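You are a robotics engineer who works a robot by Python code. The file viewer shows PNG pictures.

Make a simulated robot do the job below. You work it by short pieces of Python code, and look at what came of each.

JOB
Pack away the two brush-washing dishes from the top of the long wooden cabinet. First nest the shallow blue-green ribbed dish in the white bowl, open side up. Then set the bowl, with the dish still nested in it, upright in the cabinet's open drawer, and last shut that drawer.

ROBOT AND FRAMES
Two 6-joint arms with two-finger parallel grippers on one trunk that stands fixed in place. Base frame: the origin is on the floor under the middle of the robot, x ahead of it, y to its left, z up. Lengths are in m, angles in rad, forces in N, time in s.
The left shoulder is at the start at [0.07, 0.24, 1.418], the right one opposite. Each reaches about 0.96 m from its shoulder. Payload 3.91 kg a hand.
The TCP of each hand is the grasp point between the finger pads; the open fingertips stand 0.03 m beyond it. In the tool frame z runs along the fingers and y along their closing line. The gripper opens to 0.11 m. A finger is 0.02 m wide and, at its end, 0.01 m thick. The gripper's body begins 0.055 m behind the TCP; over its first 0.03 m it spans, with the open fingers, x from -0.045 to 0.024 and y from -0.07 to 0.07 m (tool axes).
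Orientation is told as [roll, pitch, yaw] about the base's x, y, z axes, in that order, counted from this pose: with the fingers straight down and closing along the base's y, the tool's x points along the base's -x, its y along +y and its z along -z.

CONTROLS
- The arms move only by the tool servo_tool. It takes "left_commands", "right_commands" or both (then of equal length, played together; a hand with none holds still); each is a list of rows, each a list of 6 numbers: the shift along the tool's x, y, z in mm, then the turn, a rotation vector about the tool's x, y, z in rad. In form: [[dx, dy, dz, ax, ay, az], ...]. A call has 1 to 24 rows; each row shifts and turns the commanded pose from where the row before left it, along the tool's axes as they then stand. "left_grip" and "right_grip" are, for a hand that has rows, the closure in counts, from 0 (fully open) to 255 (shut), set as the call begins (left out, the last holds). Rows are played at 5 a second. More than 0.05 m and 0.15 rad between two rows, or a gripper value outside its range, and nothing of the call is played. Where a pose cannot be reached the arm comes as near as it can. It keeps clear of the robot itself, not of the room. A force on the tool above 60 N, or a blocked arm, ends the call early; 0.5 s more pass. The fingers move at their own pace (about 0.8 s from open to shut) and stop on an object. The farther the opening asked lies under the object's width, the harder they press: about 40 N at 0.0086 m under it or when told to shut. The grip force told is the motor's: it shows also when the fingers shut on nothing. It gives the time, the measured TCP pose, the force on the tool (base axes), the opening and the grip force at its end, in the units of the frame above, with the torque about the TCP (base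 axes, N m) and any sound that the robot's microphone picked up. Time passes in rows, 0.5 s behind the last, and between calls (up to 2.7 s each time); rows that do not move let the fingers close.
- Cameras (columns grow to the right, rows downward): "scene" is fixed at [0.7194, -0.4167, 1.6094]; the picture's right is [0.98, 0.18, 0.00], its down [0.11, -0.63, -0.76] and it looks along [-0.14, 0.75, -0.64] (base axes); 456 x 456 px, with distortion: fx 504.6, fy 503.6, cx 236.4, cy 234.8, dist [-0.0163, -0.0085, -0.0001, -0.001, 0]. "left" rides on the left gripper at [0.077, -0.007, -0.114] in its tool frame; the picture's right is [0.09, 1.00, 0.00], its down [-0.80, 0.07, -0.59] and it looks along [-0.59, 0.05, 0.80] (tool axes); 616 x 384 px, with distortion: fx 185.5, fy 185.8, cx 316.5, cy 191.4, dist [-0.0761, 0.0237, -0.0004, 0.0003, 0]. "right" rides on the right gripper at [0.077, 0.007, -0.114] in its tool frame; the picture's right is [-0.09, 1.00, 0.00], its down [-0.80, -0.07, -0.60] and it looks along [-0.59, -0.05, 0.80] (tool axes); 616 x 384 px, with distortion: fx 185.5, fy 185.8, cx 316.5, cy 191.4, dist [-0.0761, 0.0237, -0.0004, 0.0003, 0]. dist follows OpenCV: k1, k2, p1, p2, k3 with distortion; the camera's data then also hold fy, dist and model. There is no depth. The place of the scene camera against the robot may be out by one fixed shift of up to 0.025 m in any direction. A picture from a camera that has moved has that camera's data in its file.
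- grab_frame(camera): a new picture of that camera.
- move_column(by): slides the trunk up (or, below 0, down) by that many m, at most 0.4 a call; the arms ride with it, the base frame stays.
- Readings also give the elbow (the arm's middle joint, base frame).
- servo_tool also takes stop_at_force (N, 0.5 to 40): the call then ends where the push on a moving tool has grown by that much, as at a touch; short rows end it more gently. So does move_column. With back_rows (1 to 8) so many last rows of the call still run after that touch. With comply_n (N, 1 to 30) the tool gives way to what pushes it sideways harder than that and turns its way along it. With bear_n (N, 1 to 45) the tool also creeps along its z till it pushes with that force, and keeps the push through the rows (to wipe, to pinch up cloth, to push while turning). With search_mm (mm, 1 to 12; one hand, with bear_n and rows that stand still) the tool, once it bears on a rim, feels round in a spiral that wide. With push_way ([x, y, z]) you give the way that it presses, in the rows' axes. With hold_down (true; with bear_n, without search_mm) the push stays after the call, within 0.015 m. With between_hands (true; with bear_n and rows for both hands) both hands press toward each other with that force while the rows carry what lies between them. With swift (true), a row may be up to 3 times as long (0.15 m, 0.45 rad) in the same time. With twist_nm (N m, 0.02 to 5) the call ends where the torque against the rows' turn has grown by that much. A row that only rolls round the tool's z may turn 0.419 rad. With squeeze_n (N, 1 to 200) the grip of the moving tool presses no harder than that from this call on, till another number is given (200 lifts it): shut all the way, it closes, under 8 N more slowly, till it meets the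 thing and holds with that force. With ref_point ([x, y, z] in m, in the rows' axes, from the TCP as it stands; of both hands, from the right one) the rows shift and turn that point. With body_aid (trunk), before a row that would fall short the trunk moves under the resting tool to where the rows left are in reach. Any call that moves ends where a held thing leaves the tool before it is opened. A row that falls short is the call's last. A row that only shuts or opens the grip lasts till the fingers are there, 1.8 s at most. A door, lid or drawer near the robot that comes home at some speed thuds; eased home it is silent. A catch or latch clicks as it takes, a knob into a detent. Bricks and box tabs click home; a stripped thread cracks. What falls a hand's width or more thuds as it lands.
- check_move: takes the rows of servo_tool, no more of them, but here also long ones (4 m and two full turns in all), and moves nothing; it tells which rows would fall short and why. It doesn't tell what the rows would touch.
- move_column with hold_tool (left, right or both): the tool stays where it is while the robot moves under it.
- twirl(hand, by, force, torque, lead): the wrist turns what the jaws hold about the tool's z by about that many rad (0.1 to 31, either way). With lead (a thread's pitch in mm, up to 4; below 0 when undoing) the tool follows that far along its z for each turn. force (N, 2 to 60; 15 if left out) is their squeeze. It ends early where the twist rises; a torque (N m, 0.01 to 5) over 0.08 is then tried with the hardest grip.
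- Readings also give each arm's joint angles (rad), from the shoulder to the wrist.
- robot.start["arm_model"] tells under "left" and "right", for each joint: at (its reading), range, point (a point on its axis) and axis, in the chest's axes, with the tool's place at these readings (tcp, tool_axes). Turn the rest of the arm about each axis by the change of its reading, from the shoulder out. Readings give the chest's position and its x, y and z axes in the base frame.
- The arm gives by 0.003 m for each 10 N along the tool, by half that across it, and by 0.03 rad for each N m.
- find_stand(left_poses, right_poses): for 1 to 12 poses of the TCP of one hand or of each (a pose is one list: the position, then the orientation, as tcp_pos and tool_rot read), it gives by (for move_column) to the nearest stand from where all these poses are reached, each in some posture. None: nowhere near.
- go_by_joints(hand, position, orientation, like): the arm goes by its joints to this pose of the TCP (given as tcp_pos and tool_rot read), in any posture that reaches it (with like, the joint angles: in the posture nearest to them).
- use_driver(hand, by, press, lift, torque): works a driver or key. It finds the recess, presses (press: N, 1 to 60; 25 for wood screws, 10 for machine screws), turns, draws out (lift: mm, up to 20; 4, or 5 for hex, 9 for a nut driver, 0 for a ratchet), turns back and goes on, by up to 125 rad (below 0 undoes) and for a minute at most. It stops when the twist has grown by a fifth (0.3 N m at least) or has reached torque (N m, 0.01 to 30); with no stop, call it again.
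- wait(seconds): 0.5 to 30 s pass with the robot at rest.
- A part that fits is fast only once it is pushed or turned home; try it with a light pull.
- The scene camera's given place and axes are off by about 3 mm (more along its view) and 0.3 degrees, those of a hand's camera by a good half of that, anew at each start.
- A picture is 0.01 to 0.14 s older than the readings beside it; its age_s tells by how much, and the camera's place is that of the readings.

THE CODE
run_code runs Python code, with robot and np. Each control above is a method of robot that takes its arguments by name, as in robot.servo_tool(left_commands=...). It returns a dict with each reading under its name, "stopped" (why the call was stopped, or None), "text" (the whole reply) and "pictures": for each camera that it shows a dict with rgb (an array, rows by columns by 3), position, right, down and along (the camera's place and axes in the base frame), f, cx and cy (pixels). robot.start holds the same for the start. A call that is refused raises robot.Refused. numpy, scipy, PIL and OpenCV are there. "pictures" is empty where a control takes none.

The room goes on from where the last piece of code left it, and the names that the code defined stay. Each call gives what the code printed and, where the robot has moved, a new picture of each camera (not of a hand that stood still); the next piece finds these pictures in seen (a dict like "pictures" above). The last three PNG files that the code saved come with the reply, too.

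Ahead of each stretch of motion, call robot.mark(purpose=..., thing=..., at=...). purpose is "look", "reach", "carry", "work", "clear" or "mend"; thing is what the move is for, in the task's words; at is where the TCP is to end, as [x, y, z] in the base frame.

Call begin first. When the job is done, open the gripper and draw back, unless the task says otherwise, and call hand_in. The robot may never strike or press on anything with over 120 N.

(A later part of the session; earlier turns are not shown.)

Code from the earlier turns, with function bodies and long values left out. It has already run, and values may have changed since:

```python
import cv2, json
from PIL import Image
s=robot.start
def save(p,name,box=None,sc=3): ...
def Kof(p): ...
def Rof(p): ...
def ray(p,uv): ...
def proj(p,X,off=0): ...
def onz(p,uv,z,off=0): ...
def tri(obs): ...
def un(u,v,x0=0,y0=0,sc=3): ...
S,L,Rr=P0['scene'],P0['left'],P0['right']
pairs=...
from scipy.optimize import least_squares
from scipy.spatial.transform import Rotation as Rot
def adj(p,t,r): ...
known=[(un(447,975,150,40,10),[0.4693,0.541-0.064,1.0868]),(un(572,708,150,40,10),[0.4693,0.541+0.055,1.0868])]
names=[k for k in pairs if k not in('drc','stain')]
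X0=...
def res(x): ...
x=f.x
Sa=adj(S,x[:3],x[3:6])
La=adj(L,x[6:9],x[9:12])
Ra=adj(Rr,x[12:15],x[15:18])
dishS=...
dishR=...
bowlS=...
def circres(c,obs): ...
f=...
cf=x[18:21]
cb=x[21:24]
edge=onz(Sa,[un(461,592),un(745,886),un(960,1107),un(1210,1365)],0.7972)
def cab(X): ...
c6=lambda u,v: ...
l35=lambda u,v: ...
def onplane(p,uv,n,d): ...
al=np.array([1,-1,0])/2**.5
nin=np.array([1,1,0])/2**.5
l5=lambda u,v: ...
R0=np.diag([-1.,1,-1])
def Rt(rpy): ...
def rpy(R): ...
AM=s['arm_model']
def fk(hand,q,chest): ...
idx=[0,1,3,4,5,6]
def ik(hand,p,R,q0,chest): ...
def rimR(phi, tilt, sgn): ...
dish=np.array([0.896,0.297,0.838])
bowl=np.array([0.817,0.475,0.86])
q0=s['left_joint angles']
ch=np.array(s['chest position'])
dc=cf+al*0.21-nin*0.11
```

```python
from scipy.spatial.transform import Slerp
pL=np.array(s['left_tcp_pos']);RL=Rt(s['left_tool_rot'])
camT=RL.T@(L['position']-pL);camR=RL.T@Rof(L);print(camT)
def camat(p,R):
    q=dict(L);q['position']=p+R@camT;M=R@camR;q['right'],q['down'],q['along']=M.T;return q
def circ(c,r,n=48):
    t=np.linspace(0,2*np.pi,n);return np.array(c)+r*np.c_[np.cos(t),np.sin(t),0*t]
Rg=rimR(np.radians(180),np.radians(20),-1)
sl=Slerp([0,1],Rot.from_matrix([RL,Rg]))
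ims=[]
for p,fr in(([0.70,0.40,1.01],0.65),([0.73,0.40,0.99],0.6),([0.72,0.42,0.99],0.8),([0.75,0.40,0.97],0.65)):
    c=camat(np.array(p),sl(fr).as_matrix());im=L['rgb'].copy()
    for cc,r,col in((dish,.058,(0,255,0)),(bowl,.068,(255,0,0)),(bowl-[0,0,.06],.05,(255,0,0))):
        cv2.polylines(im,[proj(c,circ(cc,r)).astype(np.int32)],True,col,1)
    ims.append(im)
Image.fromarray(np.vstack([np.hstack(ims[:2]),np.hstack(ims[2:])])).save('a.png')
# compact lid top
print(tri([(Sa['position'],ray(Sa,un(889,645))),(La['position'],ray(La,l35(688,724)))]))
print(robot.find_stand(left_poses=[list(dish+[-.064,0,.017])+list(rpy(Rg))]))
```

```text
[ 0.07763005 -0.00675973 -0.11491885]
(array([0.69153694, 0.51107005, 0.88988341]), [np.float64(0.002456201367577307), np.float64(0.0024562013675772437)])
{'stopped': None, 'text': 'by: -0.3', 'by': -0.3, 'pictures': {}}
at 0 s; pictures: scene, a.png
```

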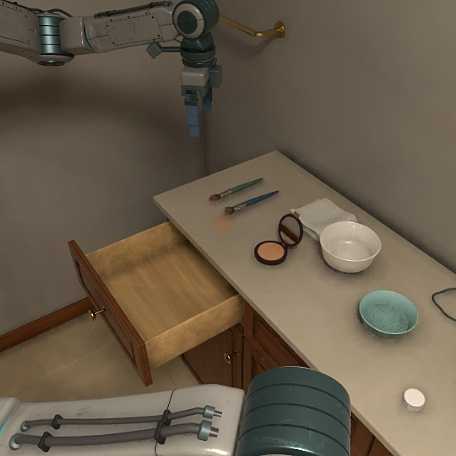

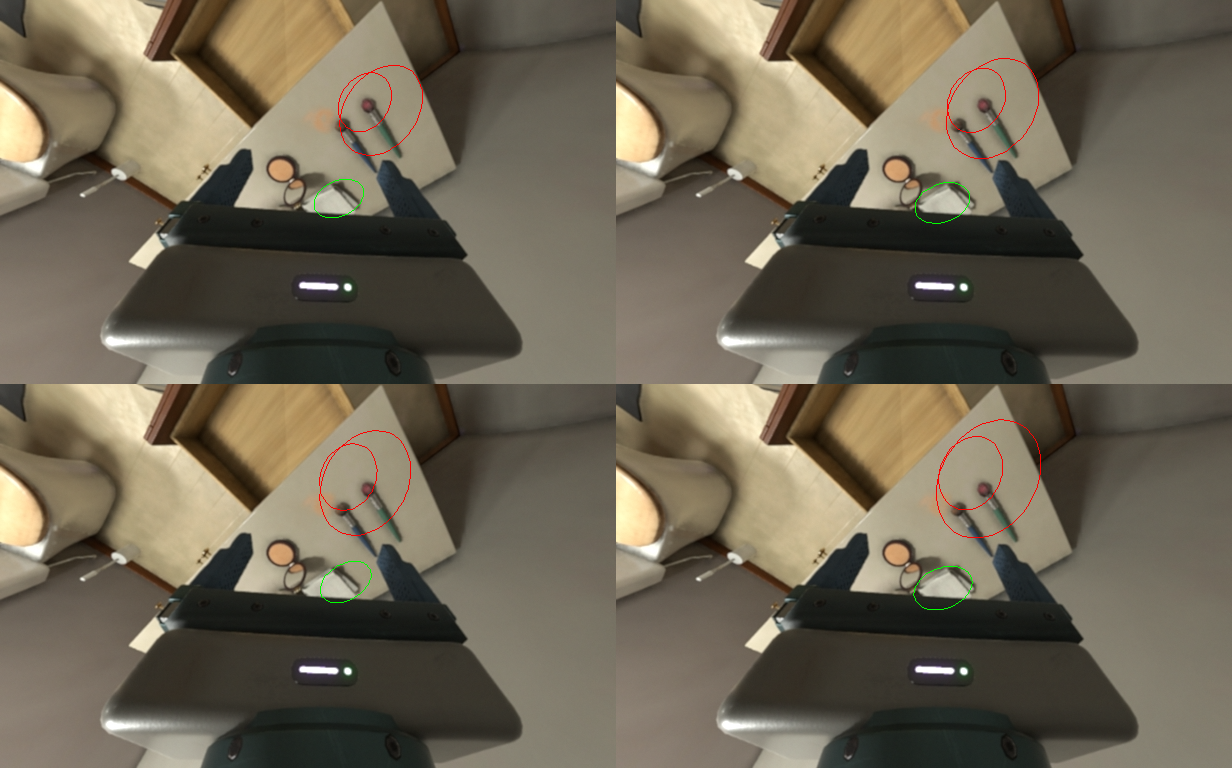

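```python
print('baseboard foot',cab(onz(Sa,[c6(0,777),c6(262,645)],0)).round(3))
print('corner',cab(onz(La,[l35(1222,175),l35(1170,0)],0)).round(3))
print('rail',cab(onplane(Sa,[un(840,88)],nin,0.44)).round(3))
print('elbow now',cab(s['left_elbow']),'shoulder',cab([0.07,0.24,1.4]),'origin',cab([0,0,0]))
def rows_from(p0,R0_,poses):
    rows=[];p,R=np.array(p0,float),R0_
    for p1,R1 in poses:
        rows.append([float(v) for v in np.r_[R.T@(p1-p)*1000,Rot.from_matrix(R.T@R1).as_rotvec()]]);p,R=np.array(p1,float),R1
    return rows
print(robot.check_move(left_commands=rows_from(pL,RL,[(dish+[-.064,0,.017+0.13],Rg)]))['text'])
for dz in(-0.1,-0.13,-0.16):
  for phi in(135,160,270,300,315):
    c=np.r_[(cf+al*(0.21)-nin*0.10)[:2],0.70]
    R=rimR(np.radians(phi),np.radians(15),-1);p=c+.068*np.array([np.cos(np.radians(phi)),np.sin(np.radians(phi)),0])-R[:,2]*0.015
    q,e=ik('left',p,R,[-.5,.4,0,1.9,0,-1,np.radians(phi-260)],ch+[0,0,dz]);el=fk('left',q,ch+[0,0,dz])[2][3];print(dz,phi,q.round(2),round(e,4),el.round(2),cab(el).round(2))
```

```text
baseboard foot [[-0.461 -0.324  0.   ]
 [-0.471 -0.133  0.   ]]
corner [[-0.451  0.419  0.   ]
 [-0.455  0.173  0.   ]]
rail [-0.034  0.44   1.151]
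elbow now [-0.09938256 -0.15485996  1.2225    ] shoulder [ 0.11996197 -0.44350095  1.4       ] origin [ 0.24017012 -0.66270405  0.        ]
every row is in reach
-0.1 135 [-0.44  0.75  0.    1.69  0.91 -1.02 -2.36] 0.0 [-0.04  0.52  1.04] [-0.16 -0.32  1.04]
-0.1 160 [-0.52  0.68  0.    1.8   0.68 -0.98 -1.8 ] 0.0 [-0.07  0.5   1.03] [-0.16 -0.36  1.03]
-0.1 270 [-0.18  0.16  0.    1.76 -0.11 -1.58  0.03] 0.0 [0.02 0.31 0.92] [ 0.04 -0.43  0.92]
-0.1 300 [-0.03  0.18  0.    1.61 -0.05 -1.71  0.51] 0.0 [0.08 0.31 0.91] [ 0.07 -0.39  0.91]
-0.1 315 [ 0.03  0.21  0.    1.54  0.02 -1.75  0.76] 0.0 [0.1  0.33 0.92] [ 0.08 -0.36  0.92]
-0.13 135 [-0.48  0.82  0.    1.77  0.94 -1.02 -2.28] 0.0 [-0.04  0.54  1.03] [-0.17 -0.31  1.03]
-0.13 160 [-0.55  0.76  0.    1.88  0.7  -1.   -1.71] 0.0 [-0.07  0.52  1.02] [-0.18 -0.34  1.02]
-0.13 270 [-0.18  0.17  0.    1.84 -0.09 -1.67  0.02] 0.0 [0.02 0.31 0.89] [ 0.03 -0.43  0.89]
-0.13 300 [-0.03  0.19  0.    1.7  -0.04 -1.8   0.51] 0.0 [0.08 0.32 0.88] [ 0.07 -0.38  0.88]
-0.13 315 [ 0.03  0.22  0.    1.62  0.04 -1.84  0.76] 0.0 [0.1  0.33 0.89] [ 0.08 -0.36  0.89]
-0.16 135 [-0.53  0.92  0.    1.85  0.98 -1.01 -2.2 ] 0.0 [-0.04  0.57  1.03] [-0.19 -0.29  1.03]
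-0.16 160 [-0.59  0.85  0.    1.96  0.73 -1.   -1.62] 0.0 [-0.06  0.55  1.02] [-0.19 -0.32  1.02]
-0.16 270 [-0.18  0.19  0.    1.92 -0.08 -1.75  0.02] 0.0 [0.02 0.32 0.86] [ 0.03 -0.42  0.86]
-0.16 300 [-0.03  0.2   0.    1.77 -0.02 -1.88  0.51] 0.0 [0.08 0.33 0.86] [ 0.07 -0.38  0.86]
-0.16 315 [ 0.03  0.24  0.    1.7   0.06 -1.92  0.77] 0.0 [0.1  0.34 0.86] [ 0.07 -0.35  0.86]
at 0 s; pictures: scene
```

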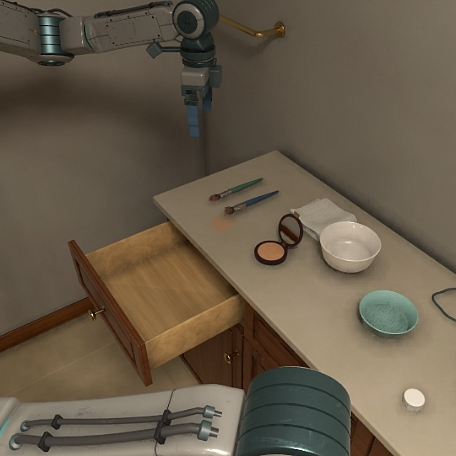

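```python
last=s
def cur(h='left'): return np.array(last[h+'_tcp_pos']),Rt(last[h+'_tool_rot'])
def show(r,h='left'):
    global last; last=r
    print({k:v for k,v in r.items() if k.startswith(h) or k in('stopped','time_s','chest position') or 'sound' in k or 'hear' in k})
def path(p0,Ra_,pts,Rb,step=0.035,rstep=0.11,n=None,ease=True,rspan=(0,1)):
    # Bezier curve through control points, with soft ends
    C=np.array([p0]+list(pts),float)
    def bez(t):
        c=C.copy()
        while len(c)>1:c=c[:-1]*(1-t)+c[1:]*t
        return c[0]
    ts=np.linspace(0,1,200);B=np.array([bez(t) for t in ts]);sl_=np.r_[0,np.cumsum(np.linalg.norm(np.diff(B,axis=0),axis=1))]
    ang=np.linalg.norm(Rot.from_matrix(Ra_.T@Rb).as_rotvec())
    if n is None:n=int(np.ceil(max(sl_[-1]/step,ang/rstep/(rspan[1]-rspan[0]),1)*(1.2 if ease else 1)))
    w=np.ones(n)
    if ease and n>=5: w[0]=w[-1]=.4;w[1]=w[-2]=.8
    elif ease and n>=3: w[0]=w[-1]=.7
    u=np.cumsum(w)/w.sum();S_=Slerp([0,1],Rot.from_matrix([Ra_,Rb]))
    return [(bez(np.interp(v*sl_[-1],sl_,ts)),S_(float(np.clip((v-rspan[0])/(rspan[1]-rspan[0]),0,1))).as_matrix()) for v in u]
def go(pts,Rb=None,h='left',grip=None,kw={},**pk):
    p,R=cur(h);Rb=R if Rb is None else Rb
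    rows=rows_from(p,R,path(p,R,pts,Rb,**pk));a={h+'_commands':rows}
    if grip is not None:a[h+'_grip']=grip
    r=robot.servo_tool(**a,**kw);show(r,h);return r
robot.mark(purpose='reach',thing='shallow blue-green ribbed dish',at=[0.833,0.297,0.855])
show(robot.move_column(by=-0.11))
r=go([[0.745,0.385,0.98]],sl(0.68).as_matrix())
P1=r['pictures'];print(P1.keys())
```

```text
{'stopped': None, 'time_s': 2.0, 'left_tcp_pos': [0.4669, 0.5395, 1.0081], 'left_tool_rot': [-0.004, 0.002, 0.0], 'left_force': [0.4, 0.5, -0.5], 'left_wrist_torque': [0.01, -0.02, 0.01], 'left_finger_gap': 0.1097, 'left_grip_force': 0.1, 'left_joint angles': [0.152, 1.065, 0.0, 1.817, 1.11, -1.836, 0.222], 'left_elbow': [0.1206, 0.598, 1.1137], 'chest position': [0.0033, 0.002, 1.3063]}
{'stopped': None, 'time_s': 5.6, 'left_tcp_pos': [0.7453, 0.3858, 0.9787], 'left_tool_rot': [0.246, -0.062, -1.072], 'left_force': [0.1, -0.1, -0.1], 'left_wrist_torque': [0.01, -0.02, 0.04], 'left_finger_gap': 0.1097, 'left_grip_force': 0.2, 'left_joint angles': [0.766, 0.244, 0.0, 1.225, 0.148, -1.744, -1.168], 'left_elbow': [0.3613, 0.3349, 1.0367], "left joints allow a turn about the tool's z of": [1.745, -4.189], 'chest position': [0.0041, 0.001, 1.3071]}
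dict_keys([])
at 6 s; pictures: scene, right, left
```

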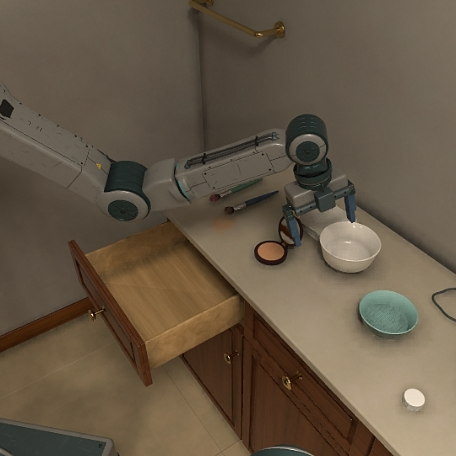

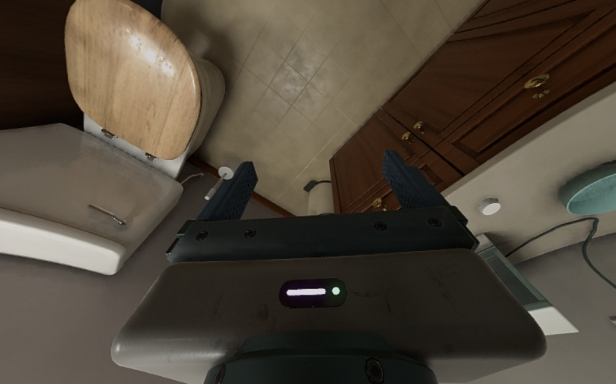

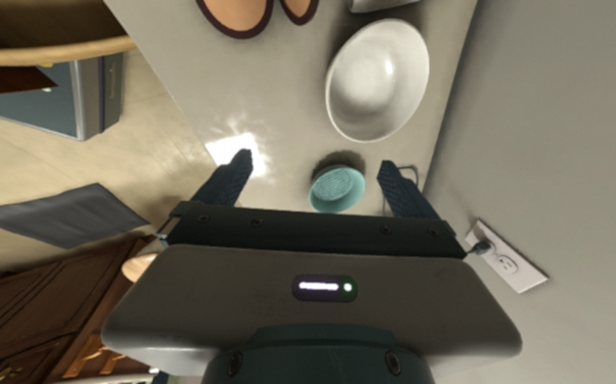

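```python
P1=dict(seen)
save(P1['left'],'a.png',box=(310,5,450,155),sc=8)
save(P1['left'],'b.png',box=(290,140,390,225),sc=12)
save(P1['scene'],'c.png',box=(260,160,400,290),sc=9)
```

```text
at 6 s; pictures: a.png, b.png, c.png
```

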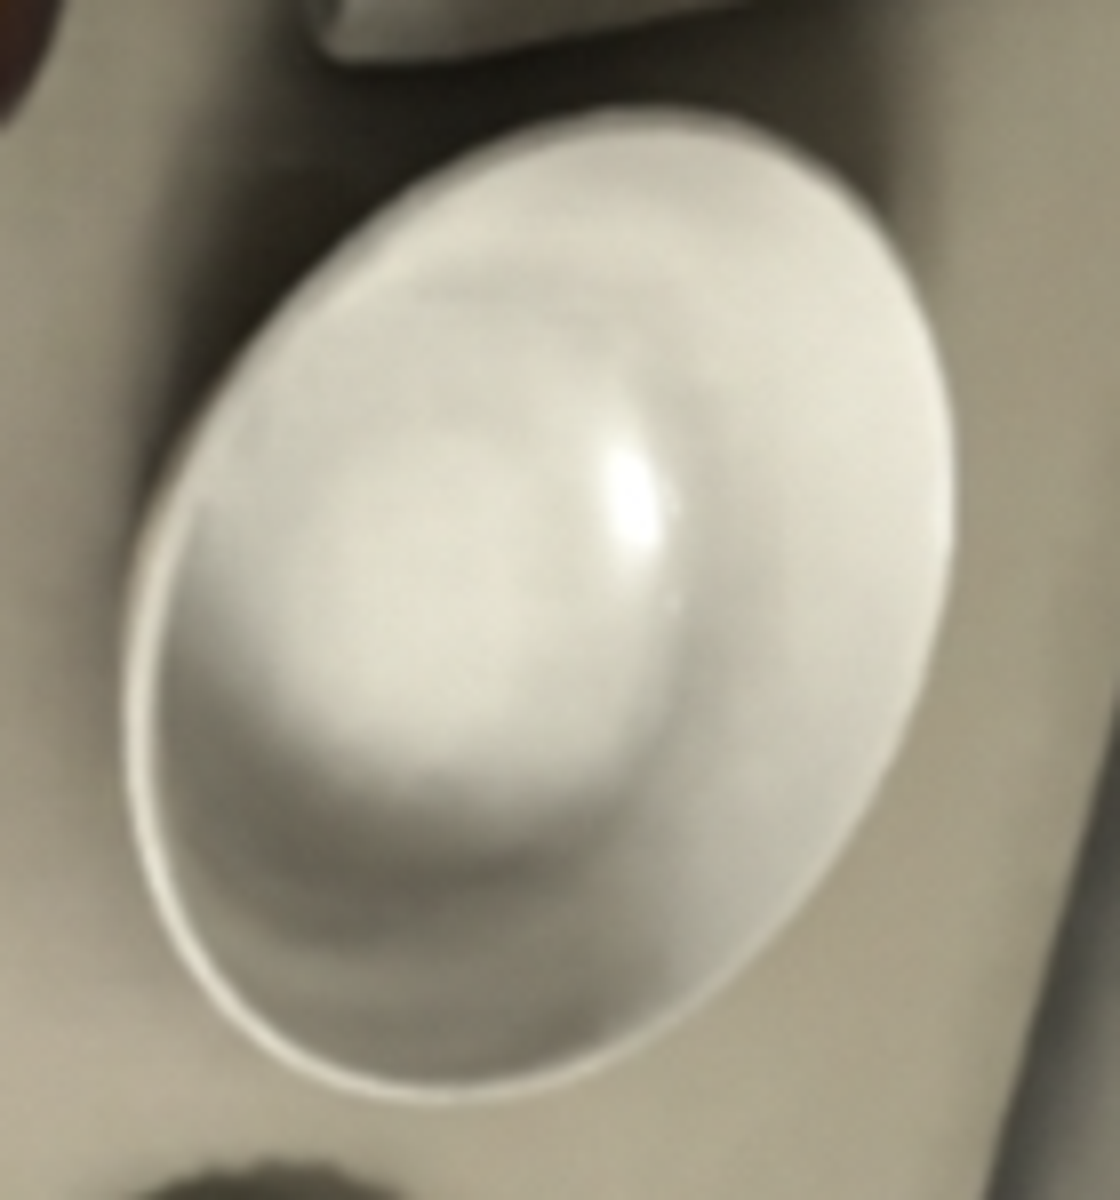

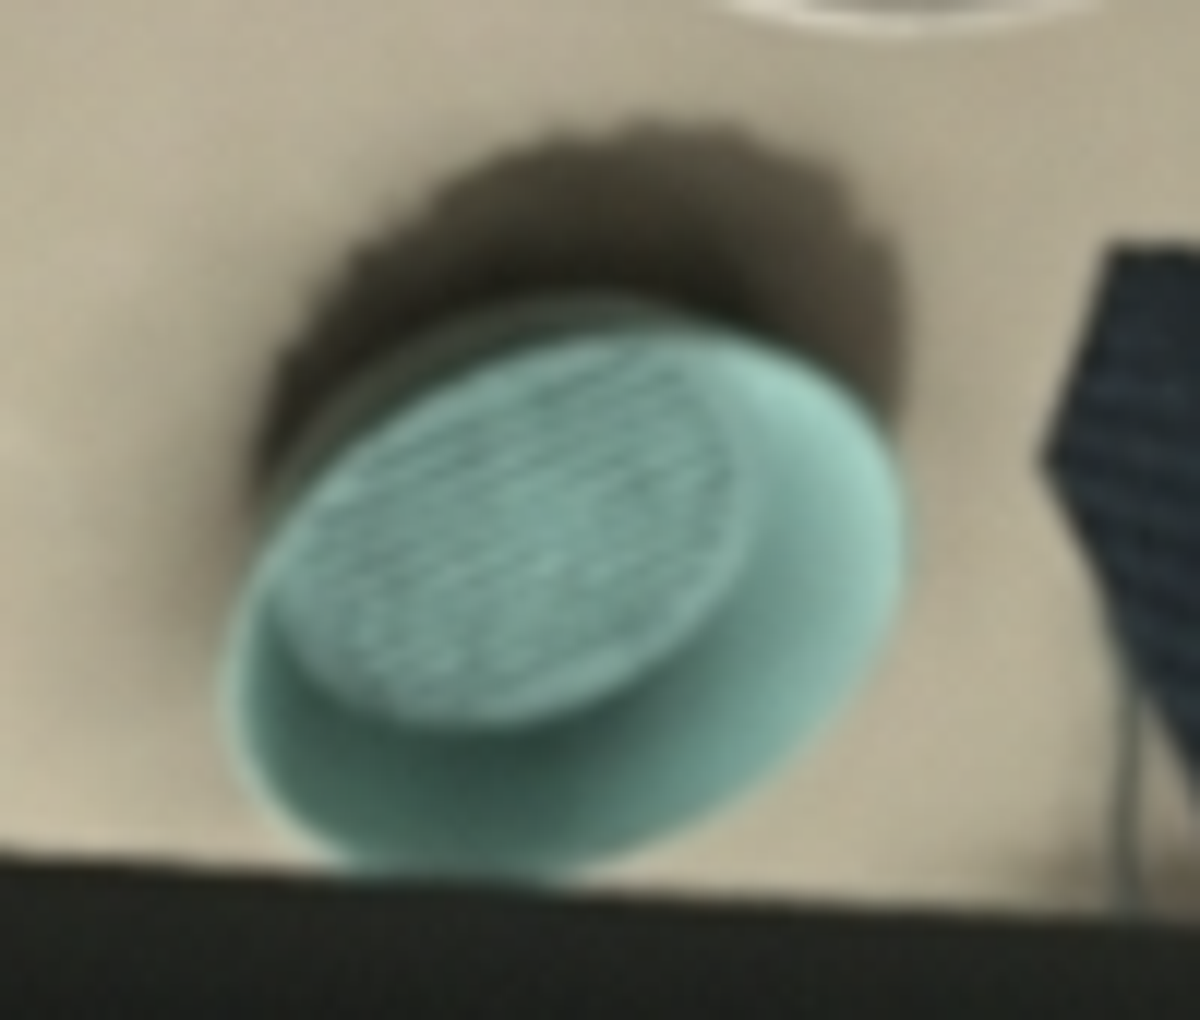

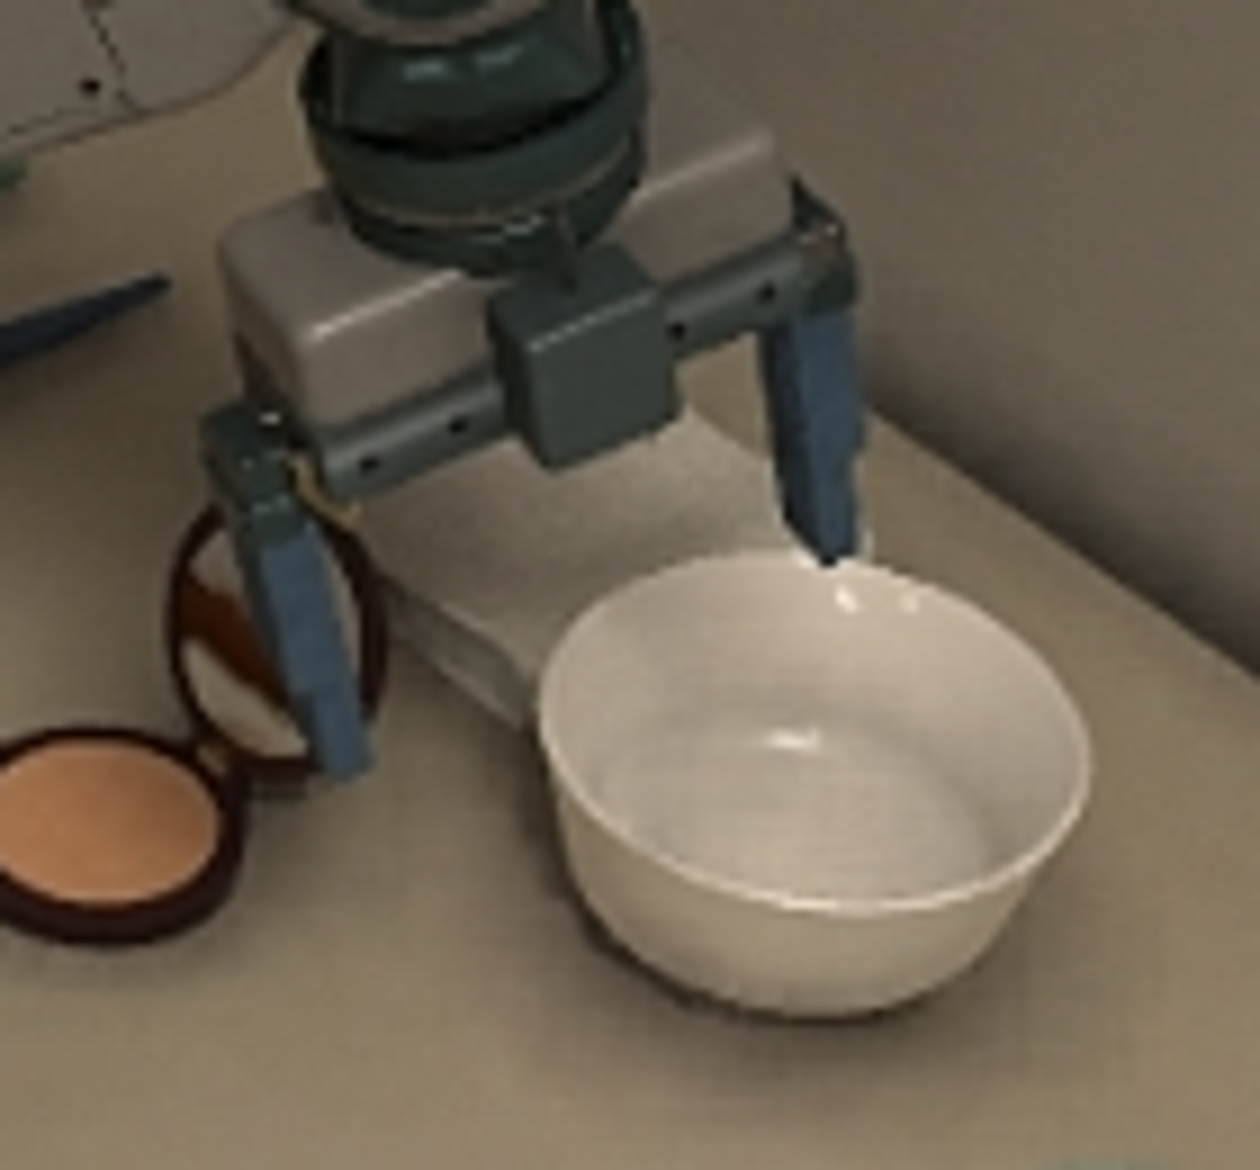

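```python
L1=P1['left'];p1,R1=cur()
bowlL=[un(u,v,310,5,8) for u,v in [(650,104),(760,127),(870,215),(935,350),(957,490),(940,640),(870,820),(740,970),(600,1068),(450,1106),(320,1082),(210,1000),(140,860),(121,720),(137,560),(200,420),(300,285),(410,183),(530,122)]]
dishL=[un(u,v,290,140,12) for u,v in [(680,322),(790,345),(875,420),(912,530),(880,650),(790,770),(660,855),(310,860),(240,790),(215,690),(250,570),(340,450),(450,378),(570,335)]]
dfloorL=[un(u,v,290,140,12) for u,v in [(275,620),(340,695),(460,733),(580,715),(690,640),(750,540),(757,450),(725,385)]]
dfloorS=[un(u,v,300,200,9) for u,v in [(975,1130),(960,1065),(910,1003),(968,1165)]]
dbotL=[un(u,v,290,140,12) for u,v in [(300,440),(390,355),(480,308),(590,287),(670,300)]]
dbotS=[un(u,v,300,200,9) for u,v in [(640,1170),(720,1225),(820,1246),(910,1230)]]
known2=known+[(un(347,778,260,160,9),p1+R1@[-0.01,-0.06,0.03]),(un(840,563,260,160,9),p1+R1@[-0.01,0.06,0.03])]
def adjc(p,t,r): M=Rof(p);return adj(p,M@t,M@r)
def cpx(c,p,uv):
    X=onz(p,uv,c[2]);d=X[:,:2]-c[:2];n=np.linalg.norm(d,axis=1);u=d/n[:,None]
    Y=np.c_[c[:2]+u*c[3],np.full(len(u),c[2])];a=proj(p,Y);t=proj(p,Y+1e-4*np.c_[-u[:,1],u[:,0],0*n])-a;t/=np.linalg.norm(t,axis=1,keepdims=True)
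    e=np.array(uv)-a;return e[:,0]*t[:,1]-e[:,1]*t[:,0]
def cams(x): return adj(S,x[:3],x[3:6]),adjc(L,x[6:9],x[9:12]),adjc(Rr,x[12:15],x[15:18]),adjc(L1,x[6:9]+x[18:21],x[9:12]+x[21:24])
def res2(x):
    Sa,La,Ra,Lb=cams(x);C=x[24:40].reshape(4,4);X=x[40:].reshape(-1,3)
    r=[x[:3]/0.012,x[3:6]/0.004,x[6:9]/0.0015,x[9:12]/0.003,x[12:15]/0.0015,x[15:18]/0.003,x[18:21]/0.001,x[21:24]/0.003]
    for k,Xi in zip(names,X):
        a,c,b=pairs[k];r+= [(proj(Sa,Xi)[0]-a)/0.6,(proj(La if c is L else Ra,Xi)[0]-b)/0.6]
    for a,Xi in known2: r.append((proj(Sa,Xi)[0]-a)/0.8)
    r.append([(X[0,2]-X[1,2])/0.0005])
    r+=[cpx(C[0],Sa,dishS),cpx(C[0],Ra,dishR),cpx(C[0],Lb,dishL),cpx(C[1],Sa,bowlS),cpx(C[1],Lb,bowlL),cpx(C[2],Sa,dfloorS),cpx(C[2],Lb,dfloorL),cpx(C[3],Sa,dbotS),cpx(C[3],Lb,dbotL),(C[2,:2]-C[0,:2])/1e-4,(C[3,:2]-C[0,:2])/1e-4]
    return np.concatenate(r)
f=least_squares(res2,np.r_[np.zeros(24),dish,.058,bowl,.068,dish-[0,0,.03],.045,dish-[0,0,.035],.047,X0.ravel()]);x2=f.x
print(x2[:24].reshape(-1,3).round(4),f.cost);print(x2[24:40].reshape(4,4).round(4));print(x2[40:].reshape(-1,3).round(4))
print(np.sqrt(np.diag(np.linalg.inv(f.jac.T@f.jac)))[24:43].round(4))
Sa,La,Ra,Lb=cams(x2);C=x2[24:40].reshape(4,4)
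# bowl's outer profile from its outline in the scene picture
sil=[un(u,v,300,200,9) for u,v in [(197,425),(205,470),(222,520),(255,568),(310,615),(380,648),(460,659),(540,642),(600,605),(645,555),(672,515)]]
for z in np.arange(0.80,0.865,0.005): 
    d=np.linalg.norm(onz(Sa,sil,z)[:,:2]-C[1,:2],axis=1);print(round(z,3),d.min().round(4),d.argmin())
```

```text
[[-0.0016  0.0044 -0.0067]
 [-0.0029 -0.0006  0.0009]
 [ 0.0011  0.0009  0.001 ]
 [-0.0005  0.0012  0.0011]
 [ 0.0001 -0.0001  0.0003]
 [ 0.0005 -0.001  -0.0007]
 [ 0.0003  0.0002  0.0006]
 [ 0.0006  0.      0.0003]] 14.657165172049087
[[0.8986 0.3042 0.8316 0.0588]
 [0.8167 0.4738 0.8625 0.0686]
 [0.8986 0.3042 0.8057 0.044 ]
 [0.8986 0.3042 0.8114 0.0524]]
[[0.2992 0.6394 0.7968]
 [0.5972 0.9409 0.7968]
 [0.6404 0.4641 0.8108]
 [0.5788 0.7659 0.8053]
 [0.6296 0.7171 0.8031]
 [0.937  0.1222 0.8177]
 [0.4649 0.6524 0.8074]]
[0.0015 0.0016 0.002  0.0004 0.0013 0.0019 0.002  0.0006 0.0015 0.0016
 0.0027 0.0009 0.0015 0.0016 0.0073 0.0049 0.0018 0.0022 0.0032]
0.8 0.0405 5
0.805 0.0451 4
0.81 0.0496 3
0.815 0.0526 8
0.82 0.0552 8
0.825 0.0566 9
0.83 0.058 9
0.835 0.0599 10
0.84 0.0606 10
0.845 0.062 10
0.85 0.0638 10
0.855 0.066 10
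0.86 0.0687 10
at 6 s; pictures: none, as the robot has not moved
```

```python
dish=C[0,:3].copy();bowl=C[1,:3].copy()
def outv(phi): return np.array([np.cos(phi),np.sin(phi),0])
phiD=np.radians(180);Rg=rimR(phiD,np.radians(24),-1)
rimD=dish+0.0572*outv(phiD);pg=rimD-0.018*Rg[:,2];pre=pg-0.032*Rg[:,2];print(pg,pre)
p,R=cur();print(robot.check_move(left_commands=rows_from(p,R,[(pre,Rg),(pg,Rg)]))['text'])
robot.mark(purpose='reach',thing='shallow blue-green ribbed dish',at=pg.tolist())
r=go([pre-0.06*Rg[:,2],pre],Rg,grip=185,step=0.03)
```

```text
[0.83408297 0.30418709 0.84807477] [0.8210674  0.30418709 0.87730823]
every row is in reach
{'stopped': None, 'time_s': 7.9, 'left_tcp_pos': [0.8222, 0.3048, 0.8777], 'left_tool_rot': [0.414, -0.002, -1.569], 'left_force': [0.5, 0.9, -0.4], 'left_wrist_torque': [0.0, -0.03, 0.03], 'left_finger_gap': 0.0299, 'left_grip_force': 0.1, 'left_joint angles': [0.815, 0.096, 0.0, 0.846, 0.094, -1.244, -1.637], 'left_elbow': [0.3788, 0.2791, 1.0416], "left joints allow a turn about the tool's z of": [1.222, -4.538], 'chest position': [0.0043, 0.0007, 1.3071]}
at 8 s; pictures: scene, left
```

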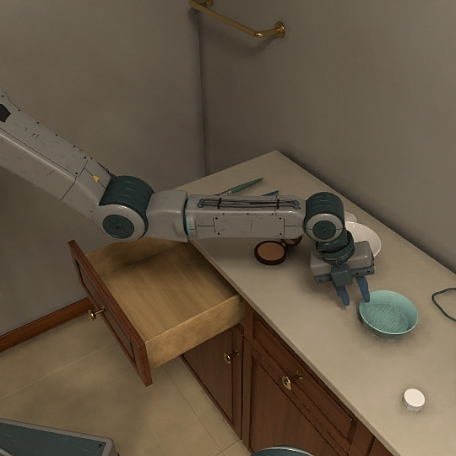

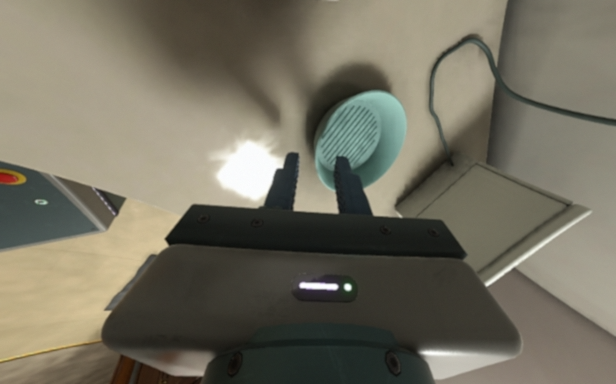

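```python
P2=dict(seen);p2,R2=cur()
def lc(p): return adjc(p,x2[6:9],x2[9:12])
def sc_(p): return adj(p,x2[:3],x2[3:6])
def over(p,name,box,sc,curves):
    im=np.array(Image.fromarray(p['rgb']).crop(box).resize((int((box[2]-box[0])*sc),int((box[3]-box[1])*sc)),Image.BICUBIC))
    for X,col in curves:
        uv=(proj(p,X)+.5-np.array(box[:2]))*sc-.5;cv2.polylines(im,[np.round(uv).astype(np.int32)],False,col,1,cv2.LINE_AA)
    Image.fromarray(im).save(name)
def tips(p,R,g):
    return [(p+np.array([[-.01,sg*g/2,.03],[.01,sg*g/2,.03],[.01,sg*(g/2+.01),.03],[-.01,sg*(g/2+.01),.03],[-.01,sg*g/2,.03]])@R.T,(255,255,0)) for sg in(1,-1)]
cv=[(circ(C[0,:3],C[0,3]),(255,0,0)),(circ(C[2,:3],C[2,3]),(0,0,255))]+tips(p2,R2,.03)
over(lc(P2['left']),'a.png',(260,70,420,215),8,cv)
over(sc_(P2['scene']),'b.png',(310,250,430,350),10,cv)
```

```text
at 8 s; pictures: a.png, b.png
```

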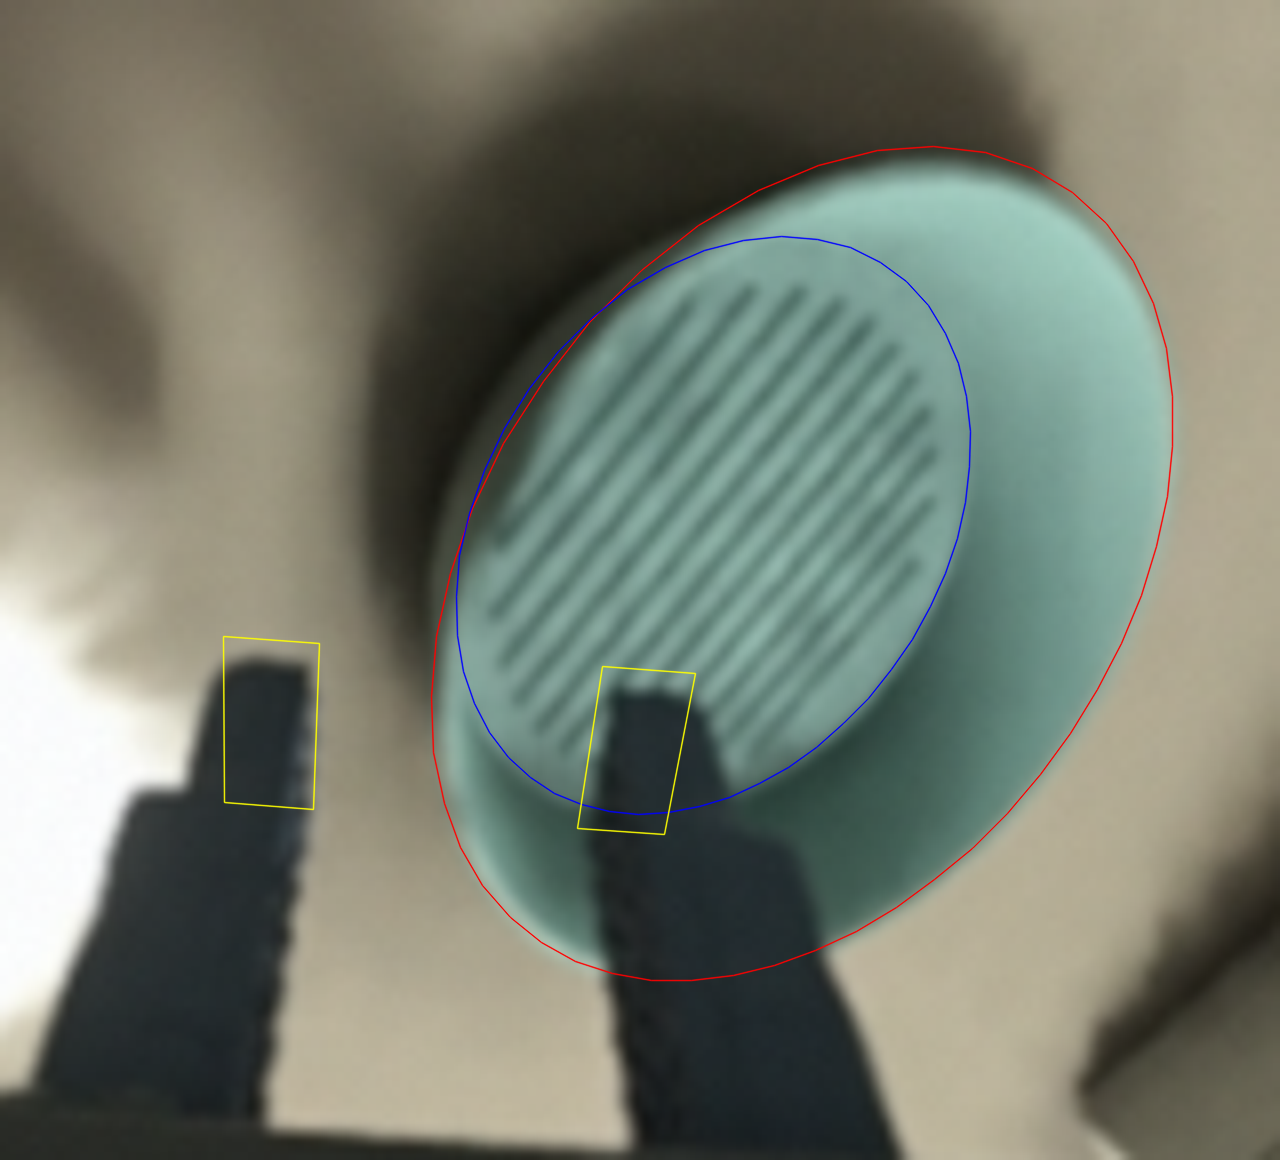

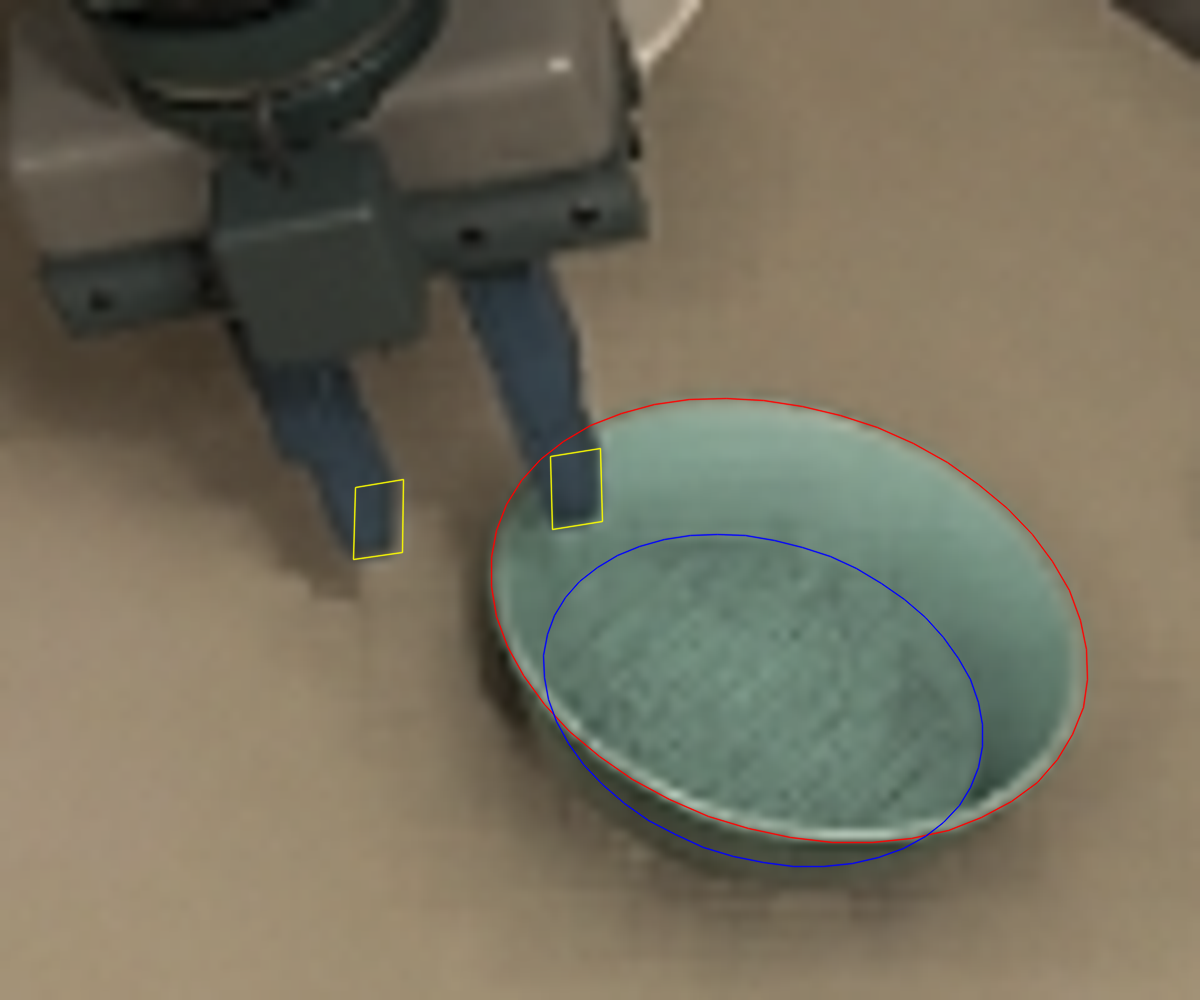

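```python
dishL2=[un(u,v,260,70,8) for u,v in [(930,163),(1040,185),(1120,255),(1168,370),(1170,480),(1140,600),(1070,730),(960,860),(850,937),(590,975),(510,925),(455,830),(438,720),(560,395),(640,300),(730,232),(830,181)]]
dfloorL2=[un(u,v,260,70,8) for u,v in [(965,440),(955,550),(905,660),(830,742),(760,788),(560,800),(500,765),(468,715)]]
dbotL2=[un(u,v,260,70,8) for u,v in [(436,570),(460,470),(510,380),(580,300),(660,248)]]
def res3(x):
    Lc=adjc(P2['left'],x[6:9]+x[-6:-3],x[9:12]+x[-3:]);C=x[24:40].reshape(4,4)
    return np.r_[res2(x[:-6]),x[-6:-3]/.001,x[-3:]/.003,cpx(C[0],Lc,dishL2),cpx(C[2],Lc,dfloorL2),cpx(C[3],Lc,dbotL2)]
f=least_squares(res3,np.r_[x2,np.zeros(6)]);x2=f.x[:-6];C=x2[24:40].reshape(4,4);print(C.round(4),f.cost,x2[:12].round(4),x2[40:43])
Sa,La,Ra,Lb=cams(x2)
```

```text
[[0.8986 0.3032 0.8321 0.0586]
 [0.8167 0.4731 0.8627 0.0687]
 [0.8986 0.3032 0.805  0.0445]
 [0.8986 0.3033 0.8078 0.0495]] 18.45344725387902 [-0.0017  0.0037 -0.0063 -0.0029 -0.0005  0.0006  0.0006  0.0009  0.0005
 -0.0012  0.0014  0.0013] [0.2990827  0.63908486 0.79688868]
at 8 s; pictures: none, as the robot has not moved
```

```python
dish=C[0,:3].copy();bowl=C[1,:3].copy()
Rg=rimR(phiD,np.radians(22),-1);rimD=dish+0.0566*outv(phiD);pg=rimD-0.0175*Rg[:,2];print(pg)
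robot.mark(purpose='reach',thing='shallow blue-green ribbed dish',at=pg.tolist())
r=go([pg],Rg,n=4)
r=robot.servo_tool(left_commands=[[0]*6],left_grip=255,squeeze_n=30);show(r)
```

```text
[0.83546372 0.30324055 0.84833928]
{'stopped': None, 'time_s': 9.2, 'left_tcp_pos': [0.8335, 0.3033, 0.8504], 'left_tool_rot': [0.389, 0.002, -1.571], 'left_force': [-0.1, -0.2, -0.4], 'left_wrist_torque': [-0.01, -0.02, -0.01], 'left_finger_gap': 0.0299, 'left_grip_force': 0.1, 'left_joint angles': [0.89, 0.086, 0.0, 0.632, 0.082, -1.131, -1.648], 'left_elbow': [0.3992, 0.2746, 1.0637], "left joints allow a turn about the tool's z of": [1.222, -4.538], 'chest position': [0.0043, 0.0008, 1.3071]}
{'stopped': None, 'time_s': 10.9, 'left_tcp_pos': [0.8335, 0.3031, 0.8502], 'left_tool_rot': [0.385, 0.001, -1.571], 'left_force': [-0.3, -1.0, 0.1], 'left_mean force': [0.06, 0.0, -0.18], 'left_wrist_torque': [0.03, -0.01, 0.0], 'left_finger_gap': 0.0041, 'left_grip_force': 39.8, 'left_joint angles': [0.894, 0.086, 0.0, 0.623, 0.082, -1.131, -1.648], 'left_elbow': [0.3996, 0.2731, 1.0705], "left joints allow a turn about the tool's z of": [1.222, -4.538], 'chest position': [0.0043, 0.0007, 1.3071]}
at 11 s; pictures: scene, left
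```

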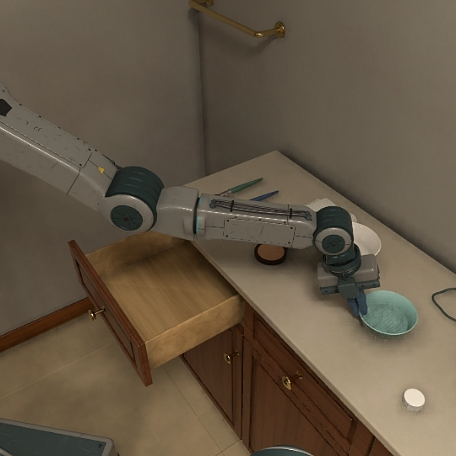

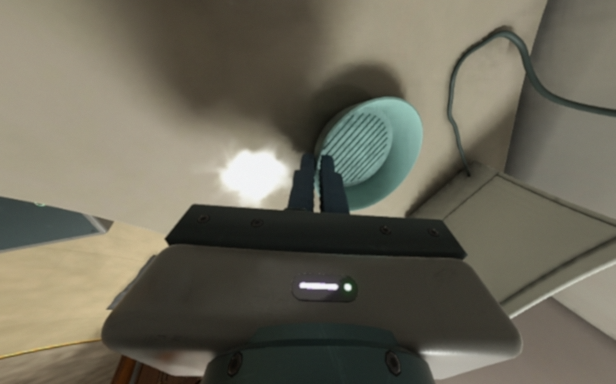

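```python
P3=dict(seen);p3,R3=cur()
cv=[(circ(C[0,:3],C[0,3]),(255,0,0)),(circ(C[2,:3],C[2,3]),(0,0,255))]+tips(p3,R3,.004)
over(lc(P3['left']),'a.png',(280,75,440,220),8,cv)
over(sc_(P3['scene']),'b.png',(310,250,430,350),10,cv)
```

```text
at 11 s; pictures: a.png, b.png
```

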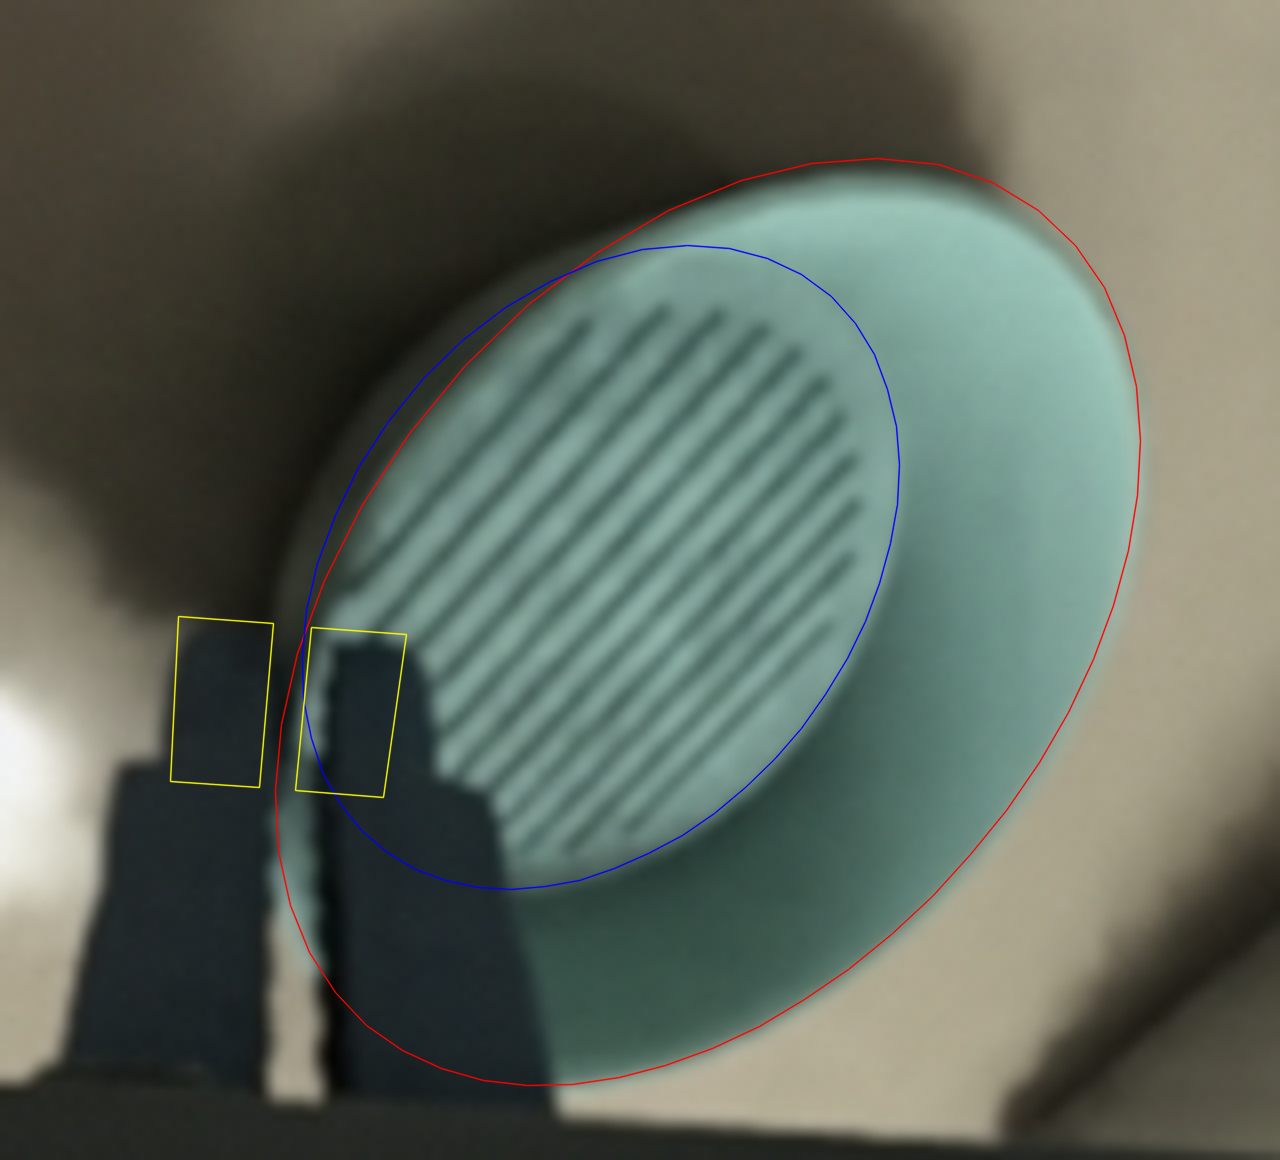

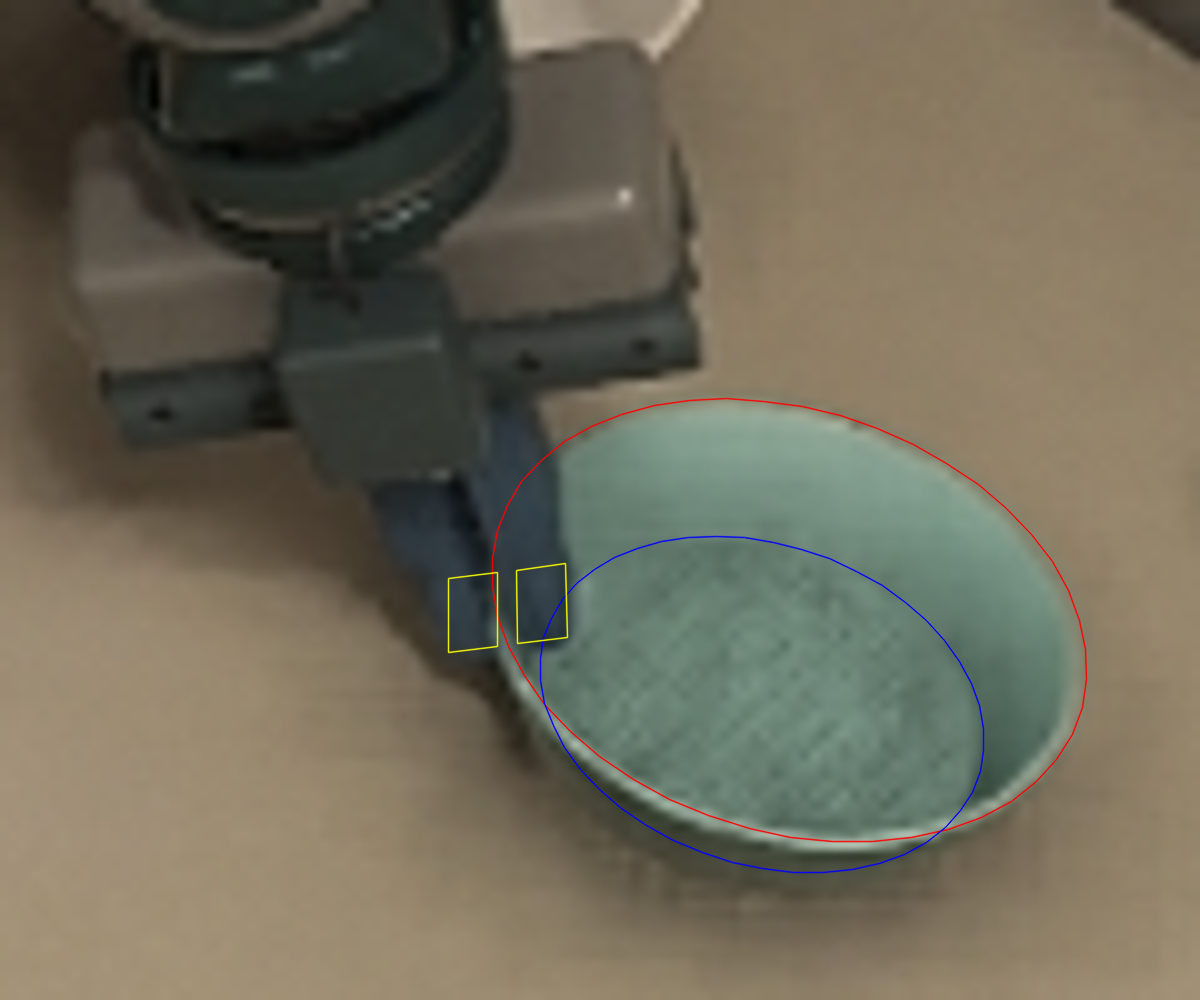

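```python
dishH=np.array([0.8986,0.3014,0.832])
bz=[0.8055,0.806,0.808,0.812,0.817,0.821,0.83,0.84,0.85,0.855,0.86,0.8625,0.8627];br=[0,0.036,.042,.046,.0495,.0515,.054,.0566,.0596,.0617,.064,.066,1]
dpts=np.vstack([circ([0,0,z],r) for z,r in((0,.058),(-.01,.0547),(-.02,.051),(-.032,.0465))])
def fing(g): return (p3-dishH)+np.array([[xx,-(g/2+(.01 if zz>.008 else .015)),zz] for xx in(-.009,.009) for zz in np.arange(-.02,.0301,.002)])@R3.T
def clear(Pn): return np.all(np.hypot(Pn[:,0],Pn[:,1])<=np.interp(Pn[:,2],bz,br))
for g in(None,0.005,0.013):
  for t in(0,4,8,12,16,20,25):
    M=Rot.from_rotvec([0,np.radians(t),0]).as_matrix();Pn=(dpts if g is None else np.vstack([dpts,fing(g)]))@M.T;best=(9,0)
    for d in np.arange(-.006,.012,.0005):
        z=0.91
        while clear(Pn+[d,0,z-.0005]):z-=.0005
        best=min(best,(z,d))
    print(g,t,np.round(best,4),'near rim',round(best[0]+.058*np.sin(np.radians(t)),4))
```

```text
None 0 [0.845 0.   ] near rim 0.845
None 4 [ 0.846 -0.001] near rim 0.85
None 8 [ 0.8475 -0.001 ] near rim 0.8556
None 12 [ 0.849 -0.001] near rim 0.8611
None 16 [ 0.85  -0.001] near rim 0.866
None 20 [ 0.852 -0.001] near rim 0.8718
None 25 [ 0.855  -0.0025] near rim 0.8795
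0.005 0 [0.865  0.0065] near rim 0.865
0.005 4 [0.8645 0.006 ] near rim 0.8685
0.005 8 [0.864  0.0045] near rim 0.8721
0.005 12 [0.8625 0.0025] near rim 0.8746
0.005 16 [ 0.8585 -0.003 ] near rim 0.8745
0.005 20 [ 0.854  -0.0015] near rim 0.8738
0.005 25 [ 0.855  -0.0025] near rim 0.8795
0.013 0 [0.8705 0.0085] near rim 0.8705
0.013 4 [0.8695 0.008 ] near rim 0.8735
0.013 8 [0.868 0.006] near rim 0.8761
0.013 12 [ 0.864 -0.005] near rim 0.8761
0.013 16 [ 0.859 -0.003] near rim 0.875
0.013 20 [ 0.854  -0.0015] near rim 0.8738
0.013 25 [ 0.855  -0.0025] near rim 0.8795
at 11 s; pictures: none, as the robot has not moved
```

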